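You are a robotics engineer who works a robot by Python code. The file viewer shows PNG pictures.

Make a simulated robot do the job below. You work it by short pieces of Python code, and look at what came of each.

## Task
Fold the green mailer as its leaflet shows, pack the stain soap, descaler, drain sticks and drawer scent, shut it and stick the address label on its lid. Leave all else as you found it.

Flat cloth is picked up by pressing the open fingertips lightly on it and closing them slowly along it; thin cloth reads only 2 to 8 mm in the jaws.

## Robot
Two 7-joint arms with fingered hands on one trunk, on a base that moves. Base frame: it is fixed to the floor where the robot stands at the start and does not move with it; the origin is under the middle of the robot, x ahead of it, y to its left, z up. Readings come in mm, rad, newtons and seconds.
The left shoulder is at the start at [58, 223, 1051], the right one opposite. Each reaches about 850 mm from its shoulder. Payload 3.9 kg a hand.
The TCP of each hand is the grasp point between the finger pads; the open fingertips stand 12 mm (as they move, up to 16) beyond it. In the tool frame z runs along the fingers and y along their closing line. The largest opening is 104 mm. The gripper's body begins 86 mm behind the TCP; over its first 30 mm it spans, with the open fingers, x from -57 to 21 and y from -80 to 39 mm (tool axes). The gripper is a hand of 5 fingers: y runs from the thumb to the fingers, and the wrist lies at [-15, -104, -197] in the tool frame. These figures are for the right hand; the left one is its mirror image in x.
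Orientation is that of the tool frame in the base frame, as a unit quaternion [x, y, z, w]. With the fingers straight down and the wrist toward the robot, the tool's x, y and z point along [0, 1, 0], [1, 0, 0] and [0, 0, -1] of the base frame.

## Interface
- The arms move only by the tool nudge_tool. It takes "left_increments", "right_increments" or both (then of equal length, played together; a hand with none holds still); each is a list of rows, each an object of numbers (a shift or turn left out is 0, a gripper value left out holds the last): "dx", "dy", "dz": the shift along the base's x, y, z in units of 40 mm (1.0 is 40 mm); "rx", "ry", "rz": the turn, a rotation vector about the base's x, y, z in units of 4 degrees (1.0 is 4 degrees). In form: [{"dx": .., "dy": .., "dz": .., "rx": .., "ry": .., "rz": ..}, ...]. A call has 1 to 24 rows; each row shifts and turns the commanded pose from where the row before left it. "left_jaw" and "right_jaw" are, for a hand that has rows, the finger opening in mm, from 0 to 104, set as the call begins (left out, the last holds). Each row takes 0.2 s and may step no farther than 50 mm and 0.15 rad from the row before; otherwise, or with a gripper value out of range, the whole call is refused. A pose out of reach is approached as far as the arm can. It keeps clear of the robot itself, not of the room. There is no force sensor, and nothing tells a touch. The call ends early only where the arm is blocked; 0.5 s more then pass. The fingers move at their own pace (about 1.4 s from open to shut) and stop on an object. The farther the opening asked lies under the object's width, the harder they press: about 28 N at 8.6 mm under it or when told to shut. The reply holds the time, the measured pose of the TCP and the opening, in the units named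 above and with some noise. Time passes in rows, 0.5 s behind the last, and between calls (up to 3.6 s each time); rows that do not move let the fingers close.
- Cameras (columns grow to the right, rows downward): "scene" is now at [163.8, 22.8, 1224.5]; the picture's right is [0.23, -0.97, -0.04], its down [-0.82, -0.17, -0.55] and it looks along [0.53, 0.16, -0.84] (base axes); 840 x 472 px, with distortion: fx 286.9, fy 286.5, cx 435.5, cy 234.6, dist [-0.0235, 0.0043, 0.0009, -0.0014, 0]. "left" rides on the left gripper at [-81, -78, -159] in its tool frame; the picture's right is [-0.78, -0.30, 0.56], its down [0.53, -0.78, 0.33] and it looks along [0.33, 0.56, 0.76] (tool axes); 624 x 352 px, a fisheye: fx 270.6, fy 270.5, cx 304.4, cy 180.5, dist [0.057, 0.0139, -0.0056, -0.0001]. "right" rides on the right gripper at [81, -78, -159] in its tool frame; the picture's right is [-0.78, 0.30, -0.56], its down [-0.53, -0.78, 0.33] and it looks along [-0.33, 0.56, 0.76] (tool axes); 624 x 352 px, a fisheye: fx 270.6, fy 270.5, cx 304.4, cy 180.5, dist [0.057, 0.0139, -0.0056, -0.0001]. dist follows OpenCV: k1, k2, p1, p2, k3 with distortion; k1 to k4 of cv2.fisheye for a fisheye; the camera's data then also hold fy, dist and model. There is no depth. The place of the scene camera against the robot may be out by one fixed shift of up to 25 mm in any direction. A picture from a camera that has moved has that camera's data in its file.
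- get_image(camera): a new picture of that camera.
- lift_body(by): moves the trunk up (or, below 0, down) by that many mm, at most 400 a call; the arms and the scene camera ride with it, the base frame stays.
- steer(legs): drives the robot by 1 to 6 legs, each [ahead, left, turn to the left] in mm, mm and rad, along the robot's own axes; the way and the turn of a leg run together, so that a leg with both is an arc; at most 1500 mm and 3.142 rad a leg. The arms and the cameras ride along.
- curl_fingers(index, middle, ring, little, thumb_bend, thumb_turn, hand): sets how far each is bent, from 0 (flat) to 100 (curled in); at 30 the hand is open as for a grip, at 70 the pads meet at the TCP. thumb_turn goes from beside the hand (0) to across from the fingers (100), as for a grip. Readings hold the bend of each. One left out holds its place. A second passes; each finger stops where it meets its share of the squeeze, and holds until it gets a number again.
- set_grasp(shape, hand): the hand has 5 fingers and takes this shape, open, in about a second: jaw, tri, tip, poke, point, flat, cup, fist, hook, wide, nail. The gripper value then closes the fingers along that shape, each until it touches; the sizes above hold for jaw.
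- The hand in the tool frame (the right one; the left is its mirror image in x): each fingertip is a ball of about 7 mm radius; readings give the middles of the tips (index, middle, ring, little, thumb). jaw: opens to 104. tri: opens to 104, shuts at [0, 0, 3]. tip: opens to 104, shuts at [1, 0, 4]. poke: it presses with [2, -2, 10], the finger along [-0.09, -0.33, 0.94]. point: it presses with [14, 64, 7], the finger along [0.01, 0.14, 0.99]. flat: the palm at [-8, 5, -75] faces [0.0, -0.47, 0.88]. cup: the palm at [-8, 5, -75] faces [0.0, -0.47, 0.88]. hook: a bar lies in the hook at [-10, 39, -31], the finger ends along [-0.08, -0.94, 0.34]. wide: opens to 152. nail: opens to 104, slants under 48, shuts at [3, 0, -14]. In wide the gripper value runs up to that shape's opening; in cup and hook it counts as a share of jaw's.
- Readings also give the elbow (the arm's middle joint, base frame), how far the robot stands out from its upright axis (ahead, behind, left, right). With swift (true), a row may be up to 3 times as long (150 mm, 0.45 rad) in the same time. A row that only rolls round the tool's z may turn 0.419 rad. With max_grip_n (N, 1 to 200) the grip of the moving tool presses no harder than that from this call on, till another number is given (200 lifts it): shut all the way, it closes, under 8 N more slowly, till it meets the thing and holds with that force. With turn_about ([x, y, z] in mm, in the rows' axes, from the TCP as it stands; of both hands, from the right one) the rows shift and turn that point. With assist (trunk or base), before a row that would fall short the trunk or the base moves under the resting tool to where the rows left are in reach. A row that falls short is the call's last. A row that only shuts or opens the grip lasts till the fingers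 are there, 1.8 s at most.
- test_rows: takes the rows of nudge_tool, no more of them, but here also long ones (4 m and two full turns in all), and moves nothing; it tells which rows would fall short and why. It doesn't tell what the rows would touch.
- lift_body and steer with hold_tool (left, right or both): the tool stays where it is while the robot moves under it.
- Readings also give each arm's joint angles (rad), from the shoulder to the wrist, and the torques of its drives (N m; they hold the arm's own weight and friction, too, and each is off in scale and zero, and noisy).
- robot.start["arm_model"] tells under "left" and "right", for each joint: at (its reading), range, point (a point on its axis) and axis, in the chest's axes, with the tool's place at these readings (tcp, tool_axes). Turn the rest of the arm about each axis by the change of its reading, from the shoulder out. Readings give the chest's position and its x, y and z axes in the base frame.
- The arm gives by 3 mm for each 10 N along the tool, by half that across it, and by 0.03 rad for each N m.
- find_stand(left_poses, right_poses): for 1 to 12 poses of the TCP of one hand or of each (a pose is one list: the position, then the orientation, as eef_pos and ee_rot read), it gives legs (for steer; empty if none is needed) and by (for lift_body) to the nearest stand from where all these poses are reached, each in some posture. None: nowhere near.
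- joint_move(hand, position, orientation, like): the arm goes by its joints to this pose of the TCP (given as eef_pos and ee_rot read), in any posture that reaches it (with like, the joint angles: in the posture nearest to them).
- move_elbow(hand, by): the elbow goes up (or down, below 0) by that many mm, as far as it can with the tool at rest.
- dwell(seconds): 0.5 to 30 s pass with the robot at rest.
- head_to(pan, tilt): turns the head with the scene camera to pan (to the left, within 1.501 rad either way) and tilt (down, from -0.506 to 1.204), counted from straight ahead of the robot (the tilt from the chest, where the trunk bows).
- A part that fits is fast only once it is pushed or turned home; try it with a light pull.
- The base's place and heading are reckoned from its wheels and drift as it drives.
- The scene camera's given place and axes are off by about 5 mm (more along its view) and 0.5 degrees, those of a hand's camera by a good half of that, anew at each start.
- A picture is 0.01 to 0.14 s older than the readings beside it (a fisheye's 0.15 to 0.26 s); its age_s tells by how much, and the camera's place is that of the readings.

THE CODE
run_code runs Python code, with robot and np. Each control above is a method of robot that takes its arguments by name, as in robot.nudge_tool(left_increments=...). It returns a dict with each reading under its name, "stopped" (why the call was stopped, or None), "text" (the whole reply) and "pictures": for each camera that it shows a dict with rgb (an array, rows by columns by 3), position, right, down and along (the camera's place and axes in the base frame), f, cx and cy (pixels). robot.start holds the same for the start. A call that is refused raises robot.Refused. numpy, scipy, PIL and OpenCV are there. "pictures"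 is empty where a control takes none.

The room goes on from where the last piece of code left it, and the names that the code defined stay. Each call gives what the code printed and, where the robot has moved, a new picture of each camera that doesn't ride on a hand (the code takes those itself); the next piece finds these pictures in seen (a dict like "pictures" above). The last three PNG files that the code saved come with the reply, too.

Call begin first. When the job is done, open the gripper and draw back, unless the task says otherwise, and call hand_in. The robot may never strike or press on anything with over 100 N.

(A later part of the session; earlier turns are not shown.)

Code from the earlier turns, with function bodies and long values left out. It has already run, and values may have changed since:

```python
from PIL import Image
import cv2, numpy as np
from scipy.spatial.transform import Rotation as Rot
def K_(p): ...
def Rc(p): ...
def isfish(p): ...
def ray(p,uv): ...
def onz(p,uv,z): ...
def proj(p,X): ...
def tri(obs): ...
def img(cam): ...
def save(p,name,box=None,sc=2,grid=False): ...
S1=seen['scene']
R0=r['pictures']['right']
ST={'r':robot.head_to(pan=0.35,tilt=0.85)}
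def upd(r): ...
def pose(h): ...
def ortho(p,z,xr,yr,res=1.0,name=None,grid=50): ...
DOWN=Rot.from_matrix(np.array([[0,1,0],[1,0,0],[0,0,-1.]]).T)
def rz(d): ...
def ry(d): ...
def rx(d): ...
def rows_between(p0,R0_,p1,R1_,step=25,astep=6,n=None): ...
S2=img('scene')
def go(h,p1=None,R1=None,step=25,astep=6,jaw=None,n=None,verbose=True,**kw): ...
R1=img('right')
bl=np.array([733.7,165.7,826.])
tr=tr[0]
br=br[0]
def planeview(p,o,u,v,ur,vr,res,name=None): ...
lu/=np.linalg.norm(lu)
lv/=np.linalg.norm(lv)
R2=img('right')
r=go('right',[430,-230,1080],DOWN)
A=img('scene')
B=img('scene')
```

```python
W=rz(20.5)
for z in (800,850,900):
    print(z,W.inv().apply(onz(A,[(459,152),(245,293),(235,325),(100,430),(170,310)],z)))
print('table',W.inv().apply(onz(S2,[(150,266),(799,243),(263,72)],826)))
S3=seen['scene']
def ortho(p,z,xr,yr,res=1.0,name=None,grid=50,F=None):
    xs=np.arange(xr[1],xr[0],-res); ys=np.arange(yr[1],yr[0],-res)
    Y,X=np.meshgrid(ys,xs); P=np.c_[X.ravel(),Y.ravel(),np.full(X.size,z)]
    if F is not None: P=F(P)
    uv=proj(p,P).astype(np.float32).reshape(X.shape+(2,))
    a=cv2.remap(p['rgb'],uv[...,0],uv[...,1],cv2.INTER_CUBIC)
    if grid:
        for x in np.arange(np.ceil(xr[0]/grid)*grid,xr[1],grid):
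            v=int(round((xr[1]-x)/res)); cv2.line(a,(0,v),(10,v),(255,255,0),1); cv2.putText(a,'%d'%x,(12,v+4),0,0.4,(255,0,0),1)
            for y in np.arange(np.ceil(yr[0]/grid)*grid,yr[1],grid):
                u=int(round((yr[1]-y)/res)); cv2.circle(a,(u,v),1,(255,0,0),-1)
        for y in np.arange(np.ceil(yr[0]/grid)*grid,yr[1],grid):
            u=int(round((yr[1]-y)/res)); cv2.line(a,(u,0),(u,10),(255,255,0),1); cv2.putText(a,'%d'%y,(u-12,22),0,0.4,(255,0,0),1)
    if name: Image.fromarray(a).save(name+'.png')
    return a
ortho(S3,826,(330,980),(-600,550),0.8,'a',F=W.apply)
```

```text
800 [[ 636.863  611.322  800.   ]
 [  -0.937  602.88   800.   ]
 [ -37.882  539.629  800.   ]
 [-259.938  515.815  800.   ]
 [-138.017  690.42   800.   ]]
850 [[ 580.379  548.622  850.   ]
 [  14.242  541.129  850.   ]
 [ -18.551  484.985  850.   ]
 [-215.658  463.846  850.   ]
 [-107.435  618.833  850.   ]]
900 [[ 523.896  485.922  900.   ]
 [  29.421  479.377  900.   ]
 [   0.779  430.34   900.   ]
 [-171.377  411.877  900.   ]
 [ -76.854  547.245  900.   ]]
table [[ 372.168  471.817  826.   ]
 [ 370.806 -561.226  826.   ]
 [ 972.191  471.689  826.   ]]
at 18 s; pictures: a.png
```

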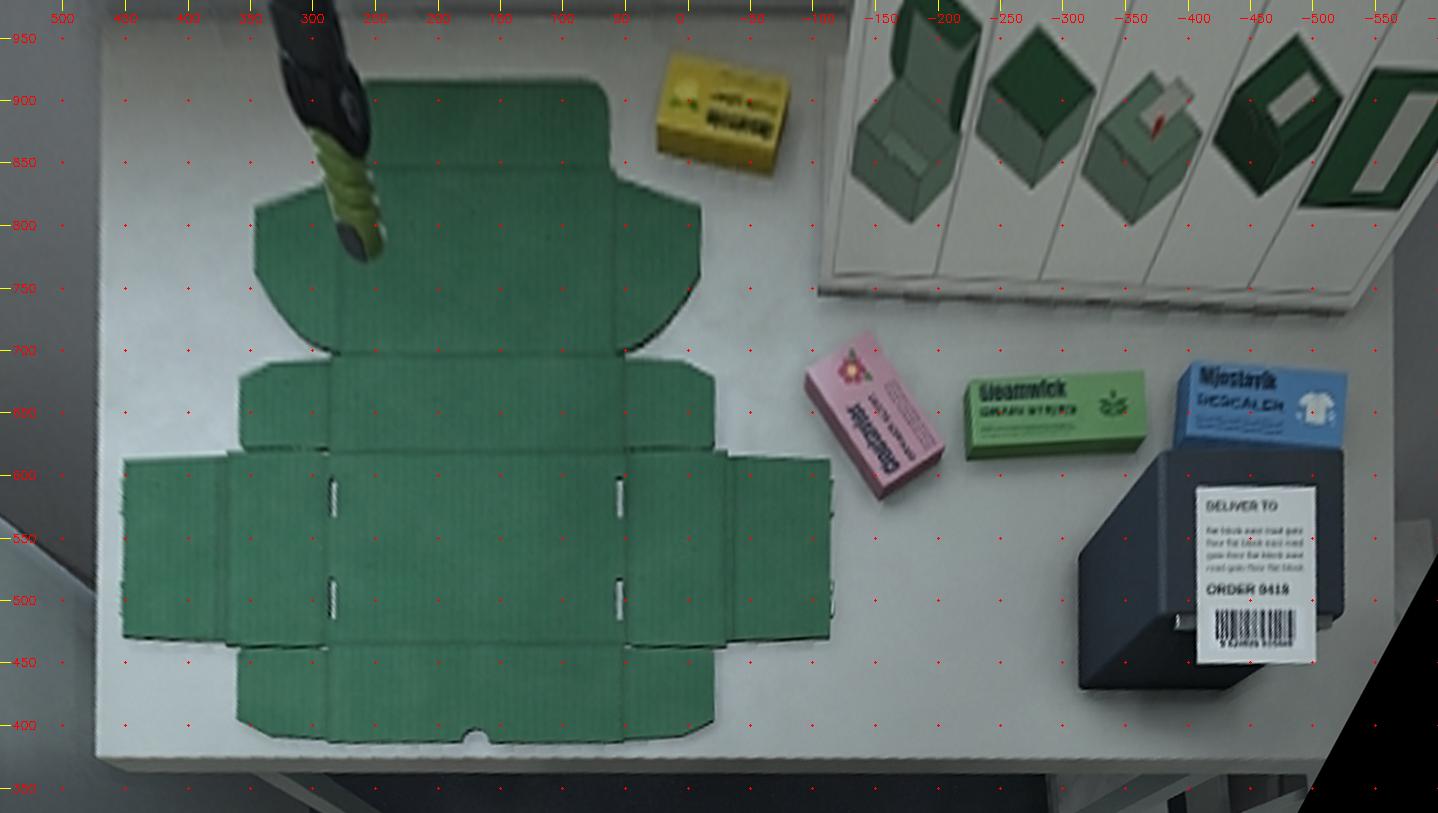

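```python
r=upd(robot.lift_body(by=100))
r=upd(robot.steer(legs=[[0,0,np.radians(20.5)],[10,150,0]]))
print(r['text'])
Wi=W.inv()
def camW(p):
    q=dict(p)
    for k in ('position','right','down','along'): q[k]=Wi.apply(np.array(p[k],float))
    return q
def img(cam): return camW(robot.get_image(camera=cam)['pictures'][cam])
def pose(h):
    r=ST['r']; return Wi.apply(np.array(r[h+'_eef_pos'],float)),Wi*Rot.from_quat(r[h+'_ee_rot'])
def tips(h):
    p,R=pose(h); return p+R.apply(np.array(ST['r'][h+'_fingertips']))
def rows_between(p0,R0_,p1,R1_,step=25,astep=6,n=None):
    dp=np.array(p1,float)-p0; rv=(R1_*R0_.inv()).as_rotvec()
    if n is None: n=max(1,int(np.ceil(max(np.linalg.norm(dp)/step,np.degrees(np.linalg.norm(rv))/astep))))
    d=W.apply(dp)/n/40; a=np.degrees(W.apply(rv))/n/4
    return [dict(dx=float(d[0]),dy=float(d[1]),dz=float(d[2]),rx=float(a[0]),ry=float(a[1]),rz=float(a[2])) for _ in range(n)]
upd(robot.head_to(pan=0.0,tilt=0.8))
print(pose('left')[0],pose('right')[0],Wi.apply(ST['r']['chest position']))
L=img('left');Rr=img('right');save(L,'l');save(Rr,'r')
```

```text
time: 22.4
left_eef_pos: [271.7, 544.8, 1141.5]
left_ee_rot: [0.57, 0.822, -0.001, 0.002]
left_grip_width: 103.7
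left_shape: jaw
left_bend: [30.0, 30.0, 30.0, 30.0, 30.0, 97.0]
left_fingertips: [[-6.0, 57.9, 2.9], [11.3, 58.8, 4.4], [27.1, 59.3, 0.1], [42.9, 57.2, -18.7], [0.1, -58.9, 1.7]]
left_joint angles: [-0.15, 2.292, 0.497, 2.051, 1.806, -0.953, 0.874]
left_joint torques: [7.54, 7.14, 6.21, -4.16, -0.42, 0.56, 0.02]
left_elbow: [-120.8, 602.9, 1371.4]
right_eef_pos: [441.0, 74.4, 1181.6]
right_ee_rot: [0.568, 0.823, 0.003, -0.001]
right_grip_width: 103.6
right_shape: jaw
right_bend: [30.0, 30.0, 30.0, 30.0, 30.0, 97.0]
right_fingertips: [[6.0, 57.7, 2.8], [-11.2, 60.0, 3.7], [-28.1, 58.8, 0.0], [-43.5, 57.0, -19.1], [0.1, -58.8, 2.1]]
right_joint angles: [1.744, 0.906, -0.908, 2.007, -1.772, 1.901, -2.182]
right_joint torques: [11.99, -0.47, 5.47, -1.72, -0.65, -0.48, -0.04]
right_elbow: [343.2, -217.9, 1195.2]
trunk travel left (down, up): [-272.0, 119.0]
robot x, y, heading: [-39.5, 138.6, 0.359]
stands out: [511.0, 383.0, 544.0, 549.0]
chest position: [-55.1, 133.9, 1155.9]
chest axes: [[0.9346, 0.3517, -0.0531], [-0.3522, 0.9359, -0.0004], [0.0496, 0.0191, 0.9986]]
head pan, tilt: [0.499, 0.85]
[ 445.099  415.218 1142.1  ] [ 439.632  -85.689 1181.9  ] [  -4.706  144.178 1155.9  ]
at 24 s; pictures: scene, l.png, r.png
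```

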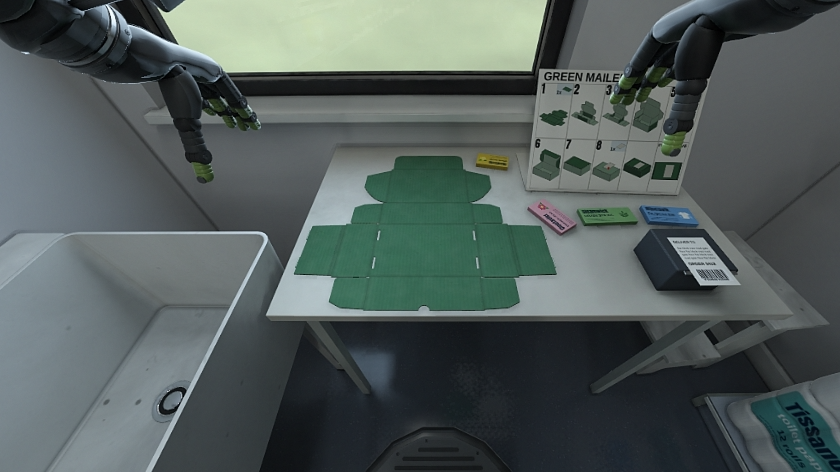

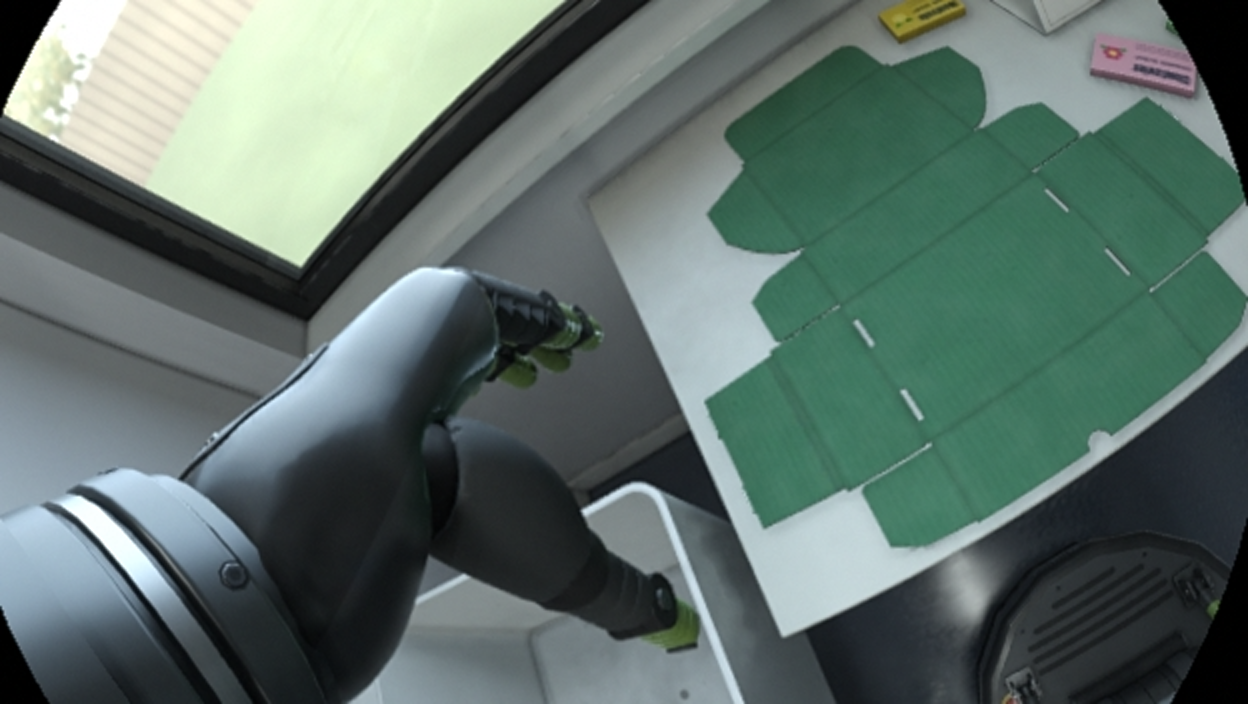

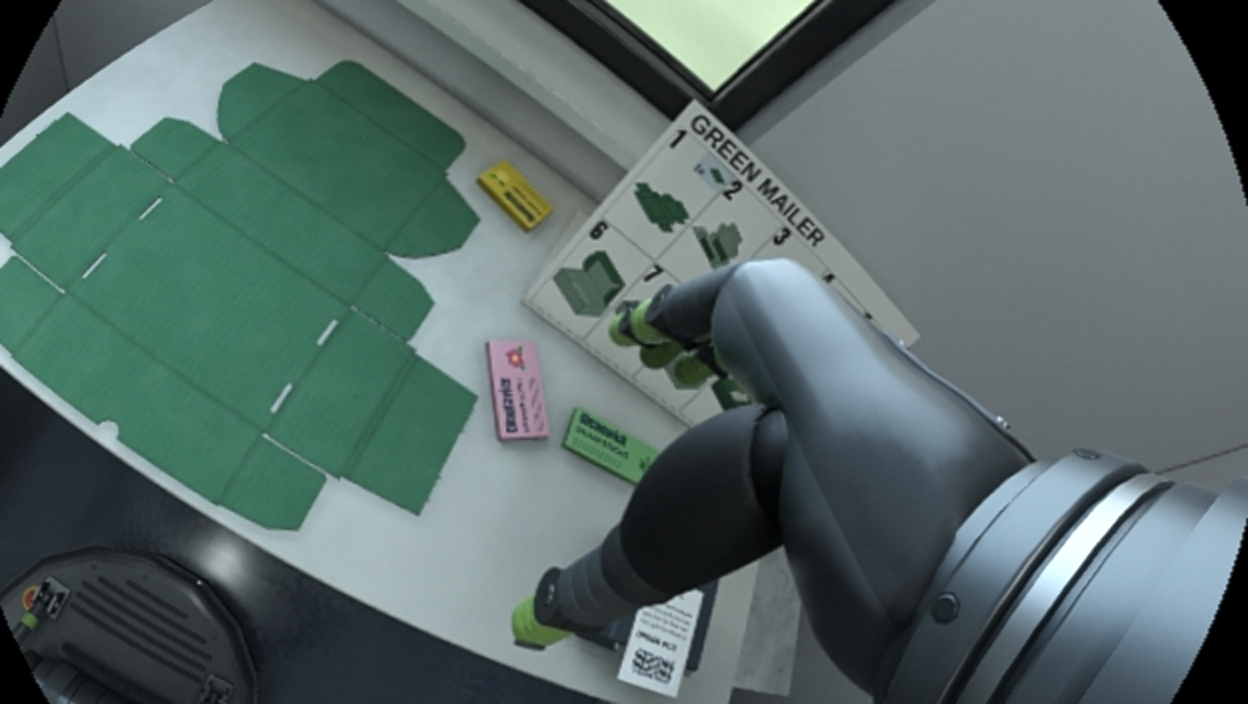

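```python
def go2(pl=None,Rl=None,pr=None,Rr=None,step=25,astep=6,n=None,ljaw=None,rjaw=None,verbose=True,**kw):
    l0,L0_=pose('left');r0,R0_=pose('right')
    pl=l0 if pl is None else np.array(pl,float);Rl=L0_ if Rl is None else Rl
    pr=r0 if pr is None else np.array(pr,float);Rr=R0_ if Rr is None else Rr
    if n is None: n=max(len(rows_between(l0,L0_,pl,Rl,step,astep)),len(rows_between(r0,R0_,pr,Rr,step,astep)))
    a=rows_between(l0,L0_,pl,Rl,n=n);b=rows_between(r0,R0_,pr,Rr,n=n)
    for i in range(0,n,24):
        k=dict(kw)
        if ljaw is not None:k['left_jaw']=ljaw
        if rjaw is not None:k['right_jaw']=rjaw
        r=upd(robot.nudge_tool(left_increments=a[i:i+24],right_increments=b[i:i+24],**k))
        if r['stopped']: print('STOPPED',r['stopped']);break
    if verbose:
        for h,p1,R1 in (('left',pl,Rl),('right',pr,Rr)):
            p,R=pose(h);print(h,'at',p,'err',p-p1,'rot',np.degrees((R*R1.inv()).as_rotvec()))
    return r
V=[]
def grab():
    upd(robot.dwell(seconds=0.5))
    for c in ('left','right','scene'): V.append((c,img(c)))
grab()
for dx,dy,z,yaw,pit in [(480,200,1020,-10,0),(520,150,940,-30,0),(500,170,960,-40,10),(420,200,930,-30,-20)]:
    go2([dx,169+dy,z],rz(yaw)*ry(pit)*DOWN,[dx,169-dy,z],rz(-yaw)*ry(pit)*DOWN)
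    grab()
save(V[-3][1],'l');save(V[-2][1],'r')
```

```text
left at [ 481.523  367.009 1019.5  ] err [ 1.523 -1.991 -0.5  ] rot [0.043 0.156 0.05 ]
right at [ 479.909  -28.791 1017.4  ] err [-0.091  2.209 -2.6  ] rot [0.103 0.235 0.266]
left at [516.611 320.367 940.3  ] err [-3.389  1.367  0.3  ] rot [-0.246 -0.332 -0.068]
right at [520.977  20.231 942.   ] err [0.977 1.231 2.   ] rot [-0.397 -0.114 -0.016]
left at [502.22  338.986 960.2  ] err [ 2.22  -0.014  0.2  ] rot [-0.311  0.226  0.168]
right at [498.95   -3.562 960.   ] err [-1.05  -2.562  0.   ] rot [0.188 0.001 0.188]
left at [419.959 367.393 928.3  ] err [-0.041 -1.607 -1.7  ] rot [ 0.071 -0.056  0.125]
right at [420.056 -30.968 929.9  ] err [ 0.056  0.032 -0.1  ] rot [ 0.068 -0.395 -0.083]
at 34 s; pictures: scene, l.png, r.png
```

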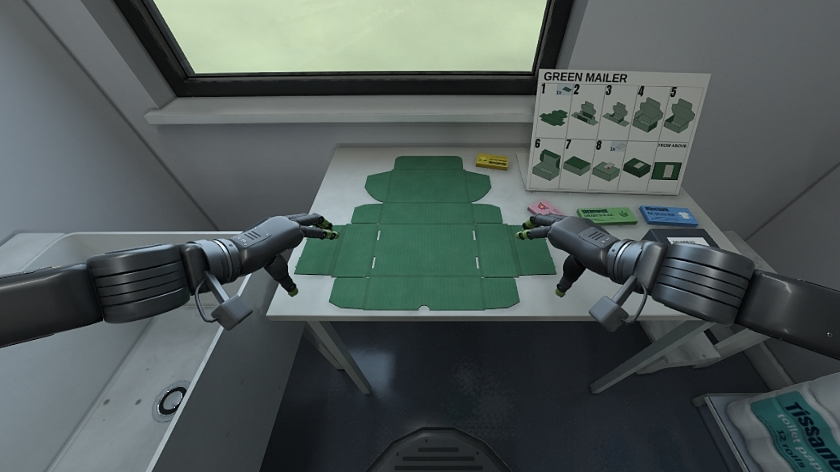

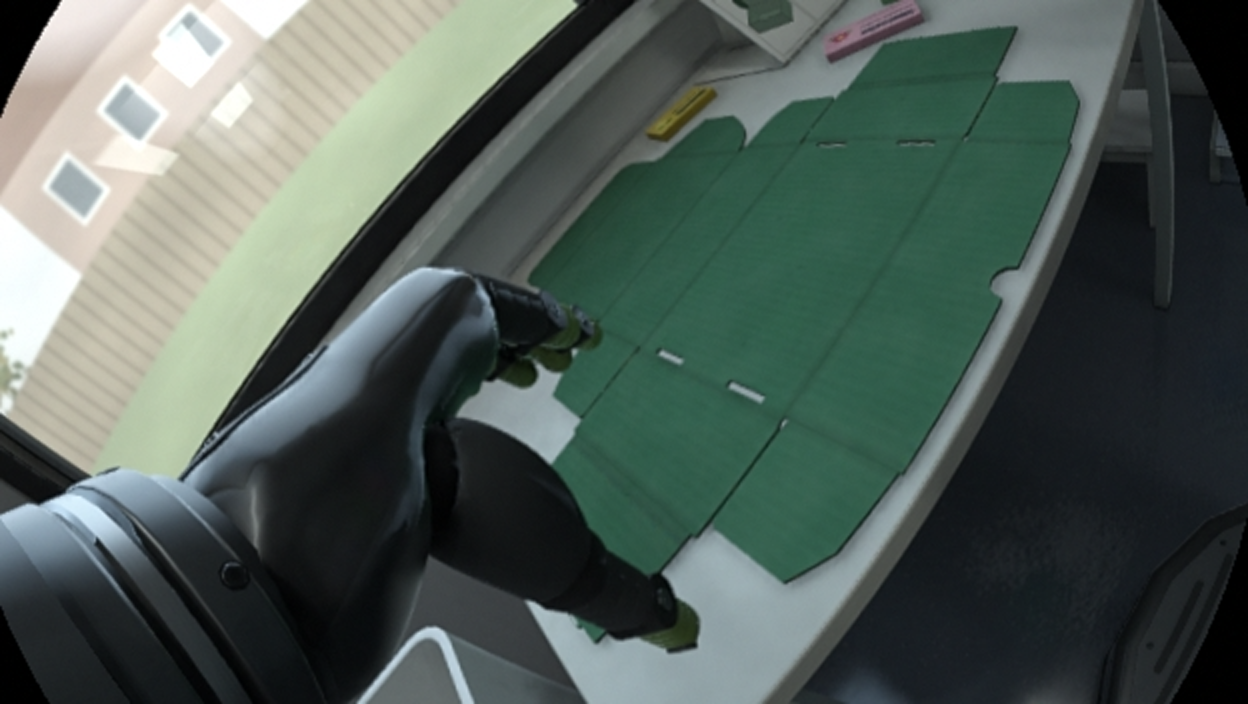

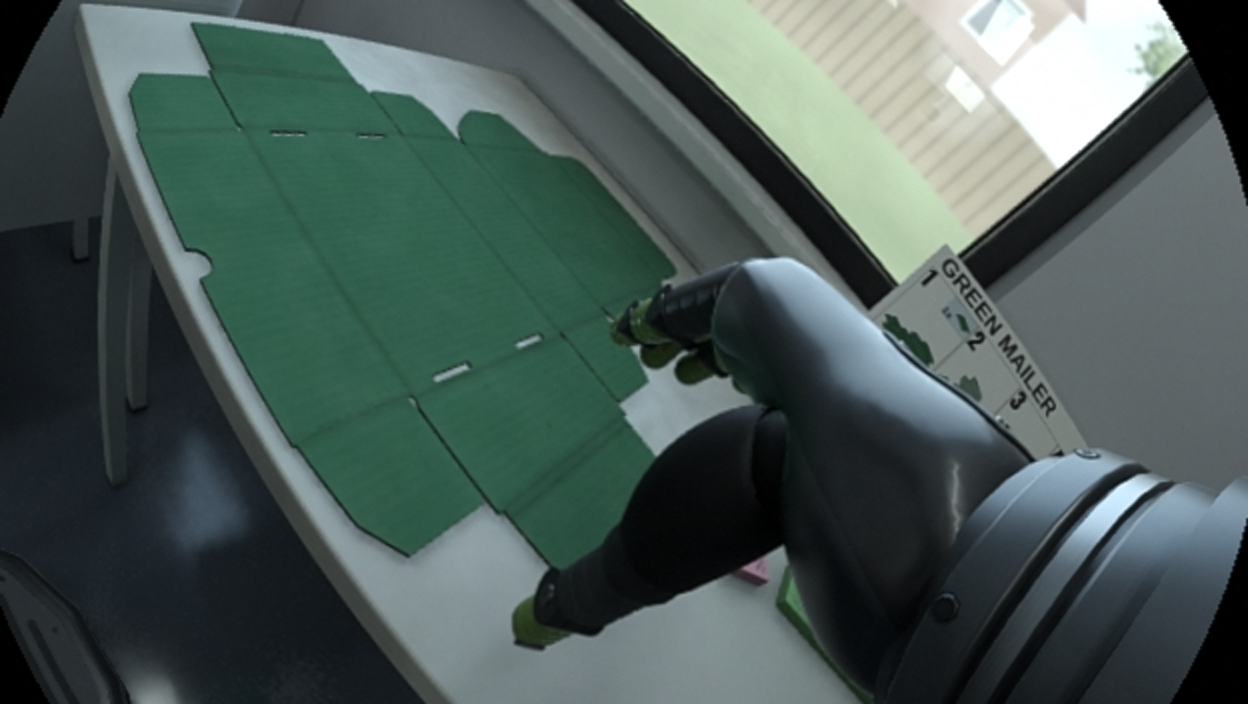

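```python
from scipy import ndimage as ndi
from scipy.optimize import least_squares
ts=[]
for c,p in V:
    a=ortho(p,826,(370,720),(-20,360),1.0,grid=50); cv2.putText(a,c,(150,45),0,0.6,(255,255,255),1); ts.append(a)
Image.fromarray(np.vstack([np.hstack(ts[i:i+3]) for i in range(0,15,3)])).save('a.png')
```

```text
at 34 s; pictures: a.png
```

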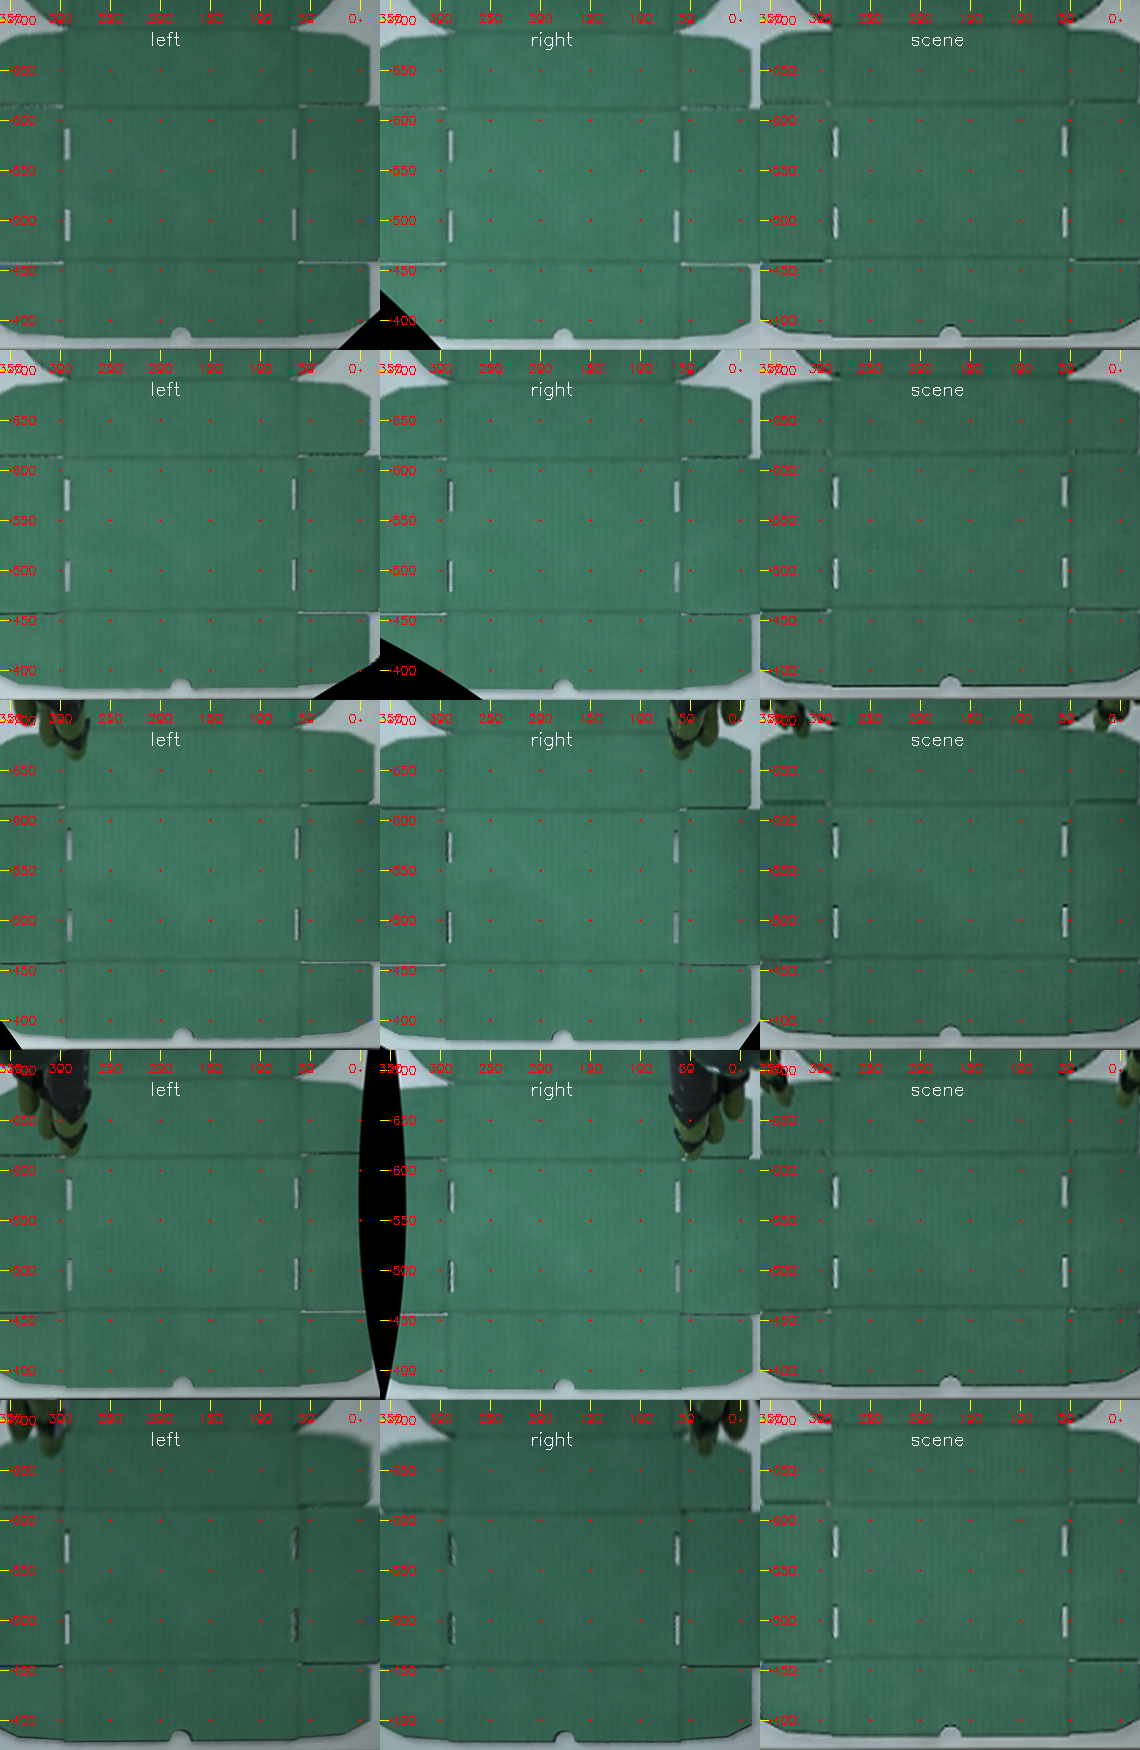

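```python
slots0=np.array([[576,291,826],[495,291,826],[576,64,826],[495,64,826.]])
OBS=[]
for c,p in V:
    for j,s in enumerate(slots0):
        xr=(s[0]-30,s[0]+30);yr=(s[1]-20,s[1]+20)
        a=ortho(p,826,xr,yr,0.5,grid=0).astype(float)
        g=a[...,1]-a[...,0]; m=np.median(g); w=np.clip((m-g)/m,0,1)
        lab,n=ndi.label(w>0.35)
        if n==0: continue
        sz=ndi.sum(w,lab,range(1,n+1));k=np.argmax(sz)+1
        mm=ndi.binary_dilation(lab==k,iterations=2)
        v,u=ndi.center_of_mass(w*mm)
        X=[xr[1]-v*0.5,yr[1]-u*0.5,826]
        OBS.append((c,p,j,proj(p,X)[0]))
def corr(p,x):
    q=dict(p);R=Rc(p)
    q['position']=p['position']+R@x[:3]
    R2=R@Rot.from_rotvec(x[3:]/1000).as_matrix()
    q['right'],q['down'],q['along']=R2.T
    return q
def pts(x):
    cx,cy,z,yaw,a,b=x
    return np.array([cx,cy,z])+rz(yaw).apply(np.array([[a,b,0],[-a,b,0],[a,-b,0],[-a,-b,0]]))
ci={'left':0,'right':1,'scene':2}
def res(x):
    P=pts(x[:6]);o=[]
    for c,p,j,uv in OBS:
        k=ci[c];o+=list((proj(corr(p,x[6+6*k:12+6*k]),P[j])[0]-uv)/0.5)
    o+=list(x[6:9]/3)+list(x[9:12]/5)+list(x[12:15]/3)+list(x[15:18]/5)+list(x[18:21]/12)+list(x[21:24]/8)
    return np.array(o)
x0=np.r_[535,177,826,0,40,113,np.zeros(18)]
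sol=least_squares(res,x0,loss='soft_l1');x=sol.x
print(x[:6]);print(x[6:].reshape(3,6));print(np.sqrt(np.mean(res(x)[:-18]**2))*0.5)
CAL={c:x[6+6*k:12+6*k].copy() for c,k in ci.items()}
def img(cam): return corr(camW(robot.get_image(camera=cam)['pictures'][cam]),CAL[cam])
VC=[(c,corr(p,CAL[c])) for c,p in V]
ZT=x[2]
a=ortho(VC[0][1],ZT,(360,930),(-130,480),0.5,grid=50).astype(float);b=ortho(VC[1][1],ZT,(360,930),(-130,480),0.5,grid=50).astype(float)
Image.fromarray(((a+b)/2).astype(np.uint8)).save('a.png')
```

```text
[534.735 177.096 821.208   0.215  40.623 114.619]
[[ 2.181  1.968  1.797 -0.162  4.069 -0.14 ]
 [-0.346  3.381  1.421  4.578 -0.26  -2.807]
 [-6.002  9.578  3.104  3.772 -1.469  0.166]]
0.27467284906371064
at 34 s; pictures: a.png
```

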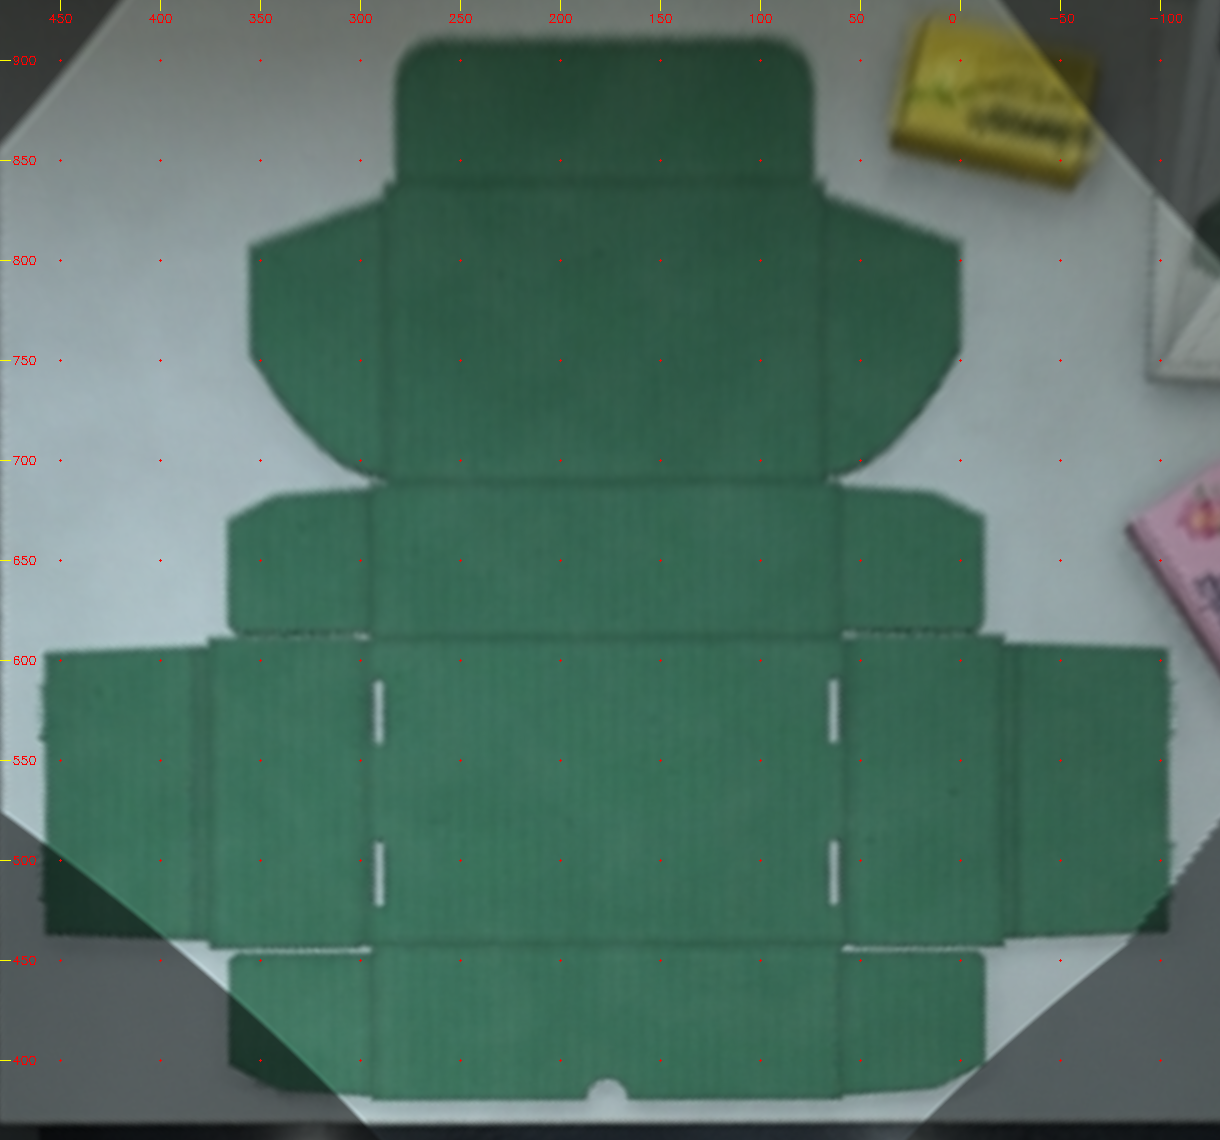

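```python
go2([480,360,1020],rz(-30)*DOWN,[480,-10,1020],rz(30)*DOWN)
def jaw(h,w,n=1,**kw):
    return upd(robot.nudge_tool(**{h+'_increments':[{}]*n,h+'_jaw':w},**kw))
def shape(h,s): return upd(robot.set_grasp(shape=s,hand=h))
def curl(h,**k): return upd(robot.curl_fingers(hand=h,**k))
def fing(h):
    r=ST['r'];print(r[h+'_shape'],r[h+'_grip_width'],r[h+'_bend'],r[h+'_fingertips'])
shape('right','nail');fing('right')
ims=[]
for w in (70,48,30,15,0):
    jaw('right',w);fing('right')
    if w in (48,15): ims+= [img('right')['rgb'],img('left')['rgb']]
save(np.vstack([np.hstack(ims[:2]),np.hstack(ims[2:])]),'a',sc=1.3)
```

```text
left at [ 479.107  360.546 1019.8  ] err [-0.893  0.546 -0.2  ] rot [ 0.216  0.077 -0.155]
right at [ 481.317   -9.033 1021.6  ] err [1.317 0.967 1.6  ] rot [-0.04   0.484 -0.124]
nail 97.7 [31.0, 90.0, 93.0, 92.0, 33.0, 97.0] [[-0.6, 58.1, 2.3], [-9.3, -3.5, -41.8], [-25.3, -6.3, -51.9], [-35.2, -9.0, -55.3], [0.1, -58.8, 2.1]]
nail 70.2 [43.0, 93.0, 95.0, 96.0, 45.0, 100.0] [[-0.6, 42.0, 3.2], [-9.3, -3.7, -46.5], [-24.8, -7.6, -54.7], [-37.1, -7.2, -62.2], [-0.4, -42.8, 1.9]]
nail 48.3 [60.0, 93.0, 95.0, 96.0, 38.0, 100.0] [[1.2, 31.2, -14.6], [-9.3, -3.7, -46.5], [-25.3, -7.0, -56.6], [-35.7, -7.8, -61.9], [1.2, -31.3, -14.7]]
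nail 30.6 [70.0, 93.0, 95.0, 96.0, 50.0, 100.0] [[2.3, 22.4, -13.8], [-9.4, -4.5, -47.8], [-24.9, -6.9, -54.9], [-35.9, -8.5, -62.3], [1.2, -23.2, -15.4]]
nail 14.1 [74.0, 94.0, 95.0, 96.0, 50.0, 100.0] [[2.4, 12.2, -13.7], [-9.4, -4.5, -47.8], [-24.6, -6.8, -55.9], [-36.0, -7.9, -62.3], [4.0, -14.9, -15.2]]
nail 0.0 [76.0, 93.0, 95.0, 96.0, 51.0, 100.0] [[3.9, 4.9, -12.8], [-8.7, -3.8, -46.8], [-25.0, -7.1, -54.9], [-36.0, -7.9, -62.3], [2.0, -6.4, -14.8]]
at 44 s; pictures: scene, a.png
```

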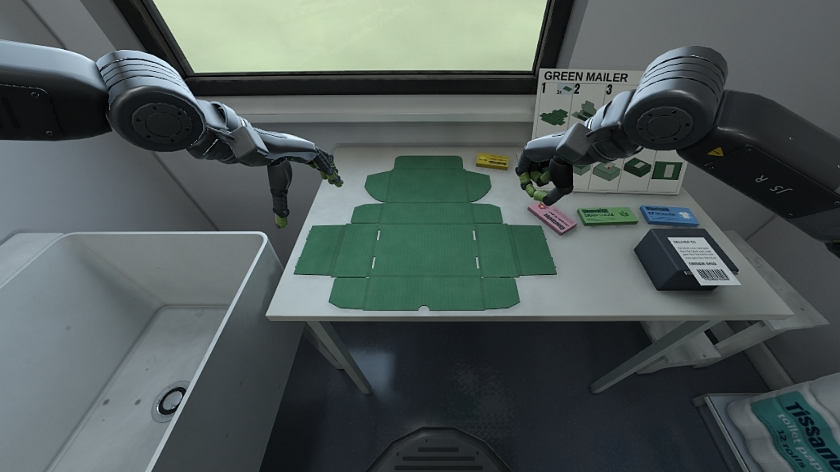

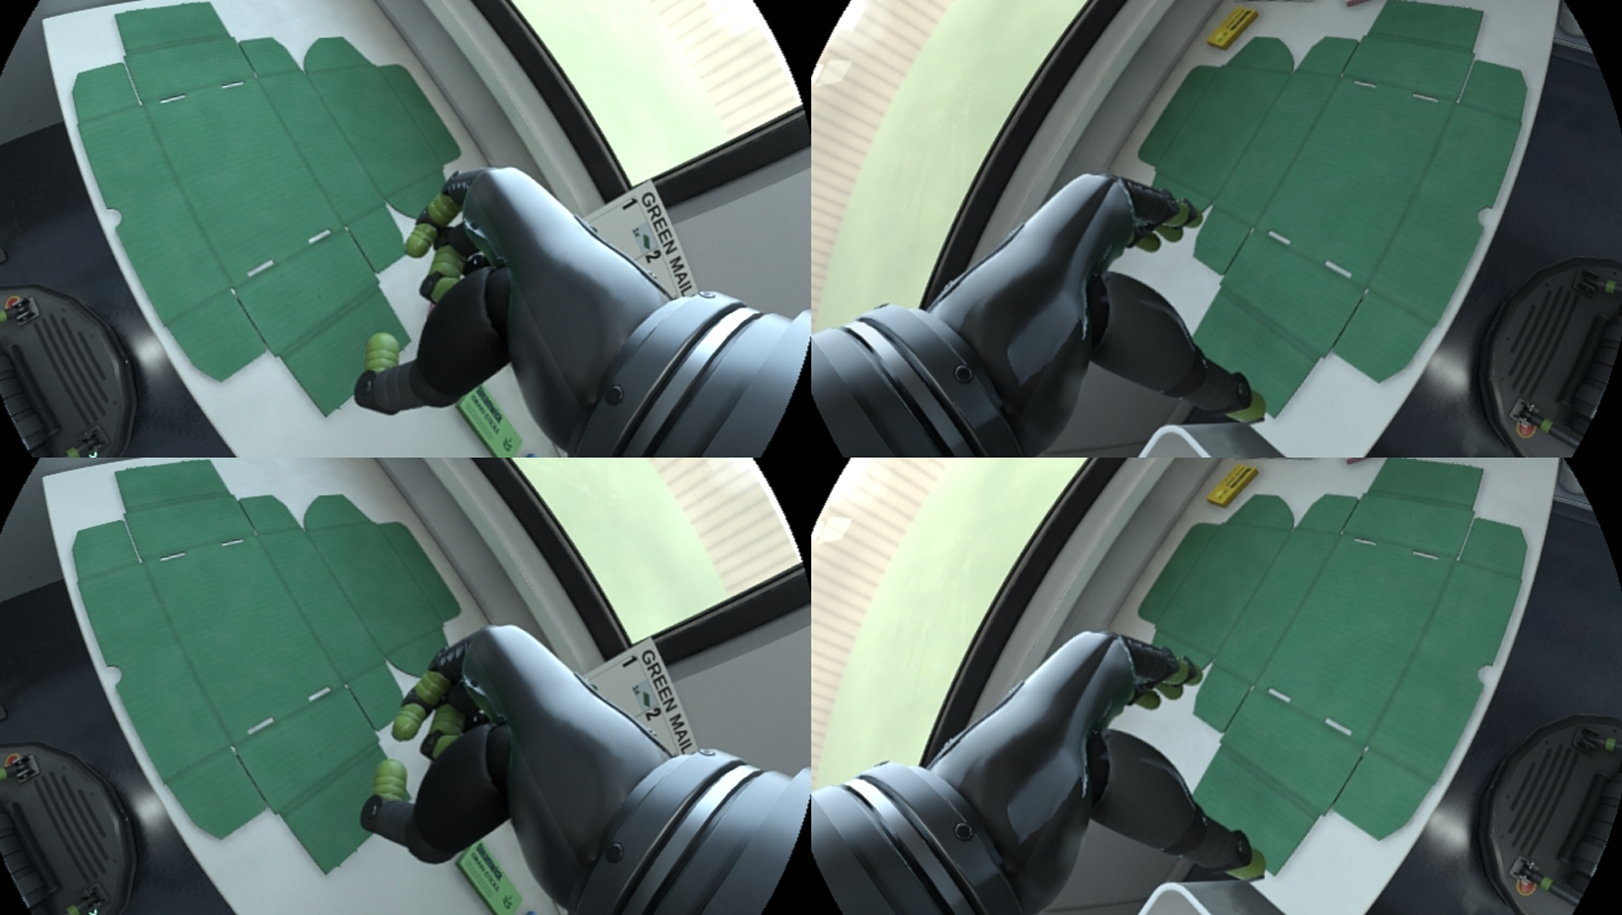

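```python
jaw('right',46)
go('right',[400,120,1120],rz(75)*ry(-20)*DOWN)
upd(robot.head_to(pan=-0.2,tilt=0.6))
A=img('scene');print(A['position'],A['along'])
uv=proj(A,pose('right')[0])[0].astype(int);print(uv)
save(A,'a',(uv[0]-70,uv[1]-110,uv[0]+170,uv[1]+50),6)
save(img('left'),'l')
print(ST['r']['right_joint angles'])
```

```text
right at [ 414.598   93.208 1099.2  ] err [ 14.598 -26.792 -20.8  ] rot err [-3.01   2.603 -9.065] w 46.3
[ 134.859  130.099 1356.139] [ 0.781 -0.161 -0.603]
[419 261]
[1.36, 0.791, -0.881, 2.103, -1.569, 1.166, -3.011]
at 48 s; pictures: scene, a.png, l.png
```

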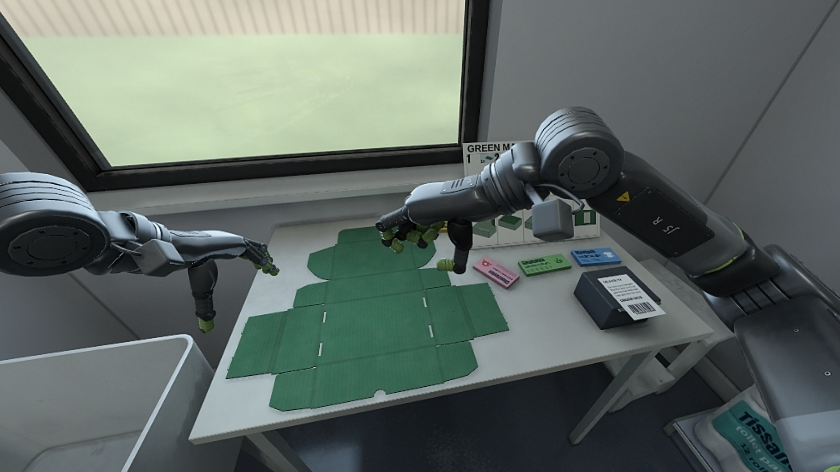

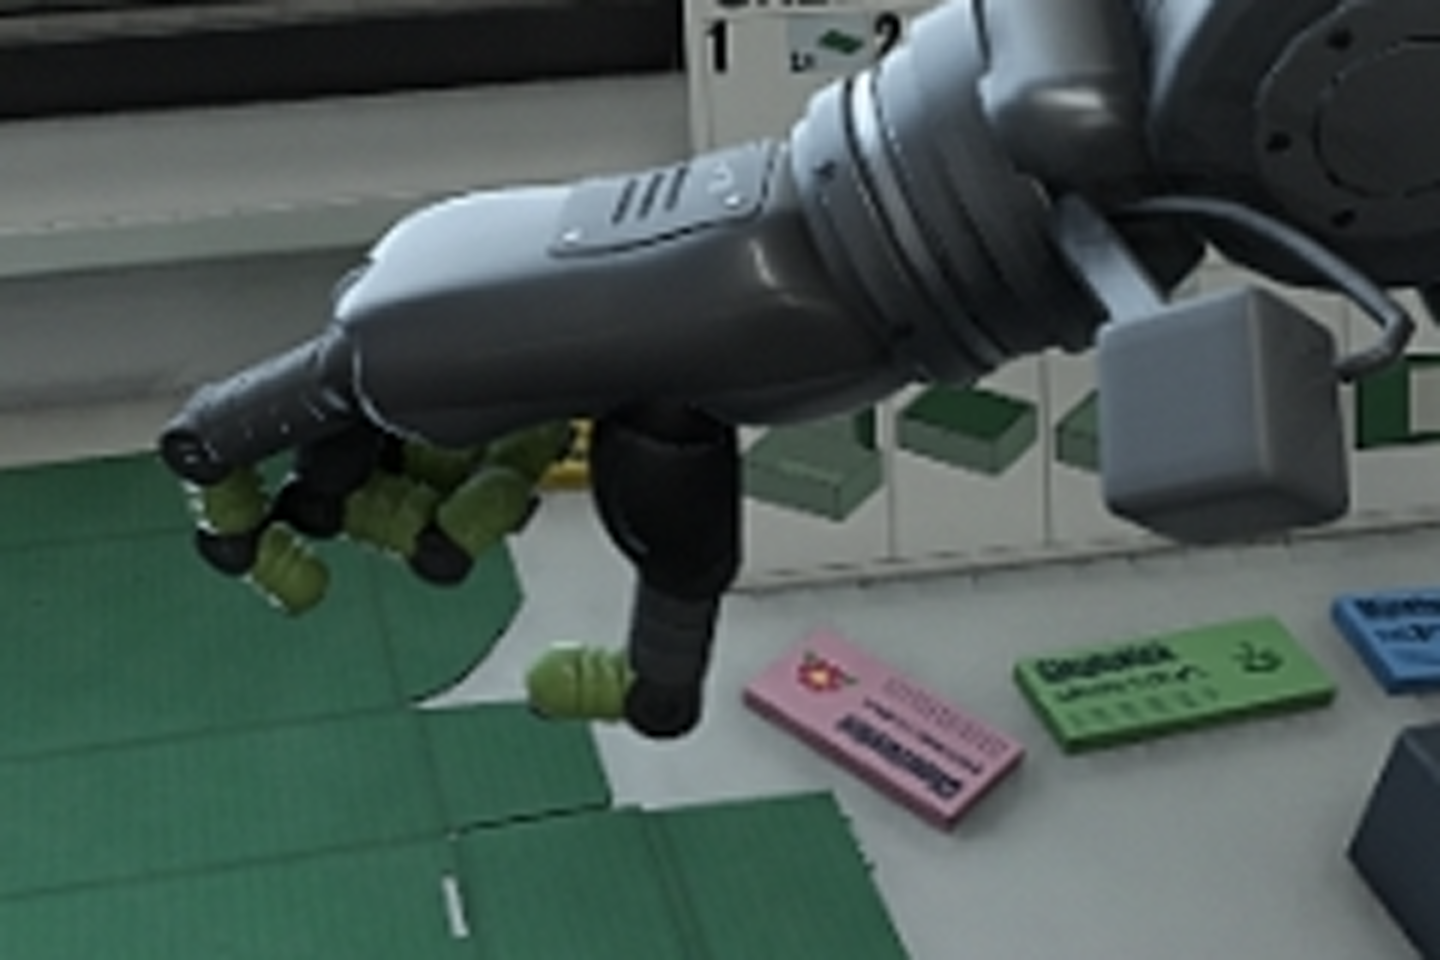

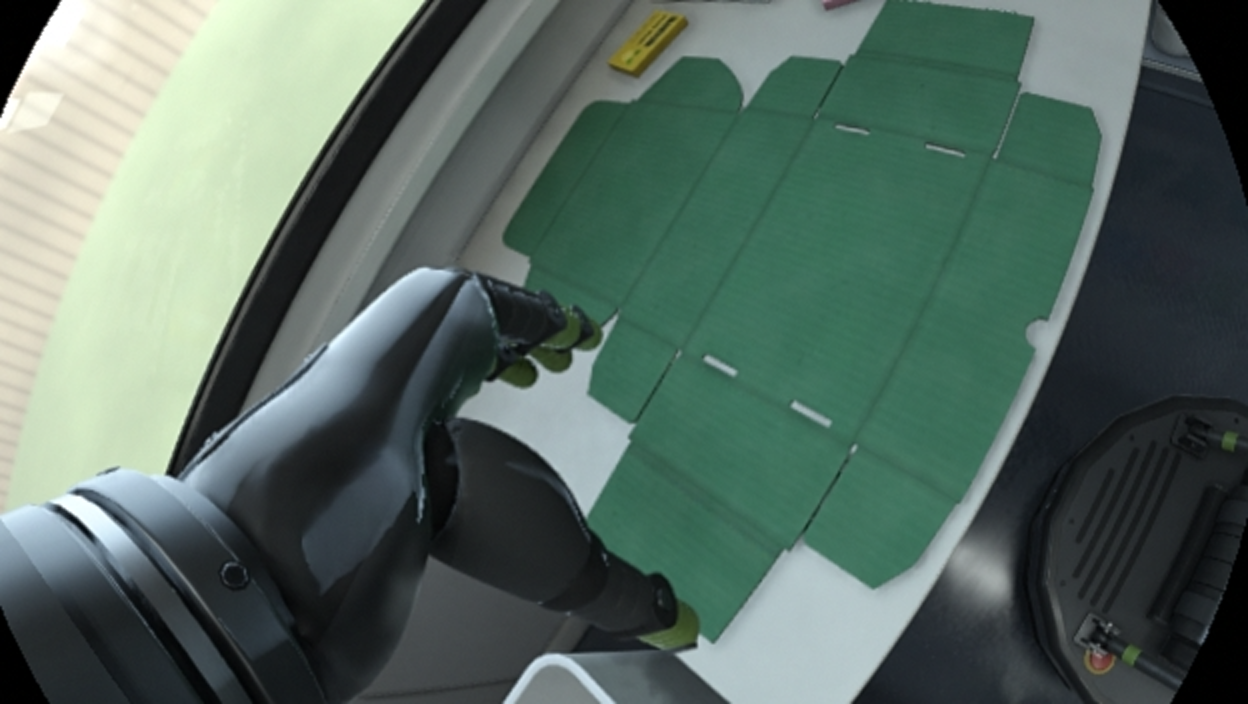

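```python
AM=robot.start['arm_model']
def chest():
    r=ST['r'];return Wi.apply(np.array(r['chest position'],float)),Wi*Rot.from_matrix(np.array(r['chest axes']).T)
def fk(h,q,ch=None,full=False):
    m=AM[h];R=np.eye(3);t=np.zeros(3);P=[];Ax=[]
    for i in range(7):
        a=np.array(m['axis'][i]);a=a/np.linalg.norm(a);p=np.array(m['point'][i])
        P.append(R@p+t);Ax.append(R@a)
        Ri=Rot.from_rotvec(a*(q[i]-m['at'][i])).as_matrix()
        t=t+R@(p-Ri@p);R=R@Ri
    pos=R@np.array(m['tcp'])+t;Rt=R@np.array(m['tool_axes']).T
    cp,cR=ch or chest();C=cR.as_matrix()
    pos=cp+C@pos;Rt=C@Rt
    if full: return pos,Rt,cp+np.array(P)@C.T,np.array(Ax)@C.T
    return pos,Rot.from_matrix(Rt)
def jac(h,q,ch=None):
    pos,Rt,P,Ax=fk(h,q,ch,True)
    return pos,Rt,np.vstack([np.cross(Ax,pos-P).T,Ax.T]),P
def ik(h,p,R,q0,ch=None,it=80,center=0.05):
    rg=np.array(AM[h]['range']);q=np.array(q0,float);ch=ch or chest();mid=rg.mean(1);hw=(rg[:,1]-rg[:,0])/2
    for k in range(it):
        pos,Rt,J,P=jac(h,q,ch)
        e=np.r_[(p-pos)/300,Rot.from_matrix(R.as_matrix()@Rt.T).as_rotvec()];J[:3]/=300
        Jp=J.T@np.linalg.inv(J@J.T+1e-3*np.eye(6))
        g=-((q-mid)/hw)**5*center*(k<it-10)*4
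        dq=Jp@e+(np.eye(7)-Jp@J)@g
        q=np.clip(q+dq*min(1,0.3/max(1e-9,np.abs(dq).max())),rg[:,0],rg[:,1])
    return q,np.linalg.norm(e)*300,np.min(np.minimum(q-rg[:,0],rg[:,1]-q)),P
def qs(h): return np.array(ST['r'][h+'_joint angles'])
for h in ('left','right'):
    p,R=fk(h,qs(h));print(h,qs(h),p,pose(h)[0],np.degrees((R*pose(h)[1].inv()).magnitude()))
    pos,Rt,P,Ax=fk(h,qs(h),full=True);print((P-pos)@Rt, Ax[6]@Rt)
rng=np.random.default_rng(0)
def sols(h,p,R,n=20):
    rg=np.array(AM[h]['range']);out=[]
    for i in range(n):
        q,e,m,P=ik(h,np.array(p,float),R,rng.uniform(rg[:,0],rg[:,1]))
        if e<2 and not any(np.abs(q-o[0]).max()<0.6 for o in out): out.append((q,m,P[3]))
    return out
for yaw in (0,45,90):
    print(yaw)
    for o in sols('right',[530,80,900],rz(yaw)*DOWN,14): print('  ',*o)
```

```text
left [-0.555  2.321  0.515  2.016  1.784 -0.52   0.412] [ 479.388  361.69  1019.986] [ 479.458  360.628 1019.5  ] 0.15012582797480978
[[-275.873 -352.68  -136.101]
 [-215.886 -387.775 -135.957]
 [-134.474 -391.221 -191.036]
 [  58.766 -379.951 -315.586]
 [  55.989 -286.606 -283.398]
 [  15.044 -104.387 -197.256]
 [  15.036  -71.345 -153.336]] [ 0.    -0.602 -0.799]
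right [ 1.36   0.791 -0.881  2.103 -1.569  1.166 -3.011] [ 415.427   96.072 1100.506] [ 414.163   94.331 1098.7  ] 0.0764858872411488
[[ 304.847 -224.214 -117.847]
 [ 276.354 -284.841 -136.367]
 [ 186.398 -324.159 -131.514]
 [ -31.407 -398.337 -125.028]
 [ -39.645 -302.868 -149.302]
 [ -15.009 -104.426 -197.32 ]
 [ -15.049  -71.386 -153.396]] [-0.     0.602  0.799]
0
   [ 1.652  0.503 -1.798  1.824 -2.262  1.252 -1.638] 0.6004659103165273 [ 333.729 -216.511 1162.058]
   [ 0.568 -0.248 -0.242  1.824  2.862  1.747 -2.973] 0.0 [209.802   8.654 892.018]
45
   [ 1.686  0.636 -1.846  1.729 -1.83   0.722 -2.692] 0.3095731162869244 [ 312.134 -254.801 1170.042]
   [ 1.005  0.518 -0.902  1.729  0.971 -1.295  0.145] 0.7122317629782642 [ 282.837 -224.401  998.715]
   [ 0.723  0.154 -0.376  1.729 -2.524  1.645  2.947] 0.05467607654404416 [ 253.506 -118.98   914.918]
90
   [ 1.35   0.536 -1.316  1.366 -1.349  1.18   2.283] 0.7188177291354827 [ 319.449 -226.414 1084.377]
   [ 1.322  0.53  -1.269  1.367  1.759 -1.206 -0.852] 0.801214529938701 [ 318.333 -224.7   1076.991]
at 48 s; pictures: none, as the robot has not moved
```

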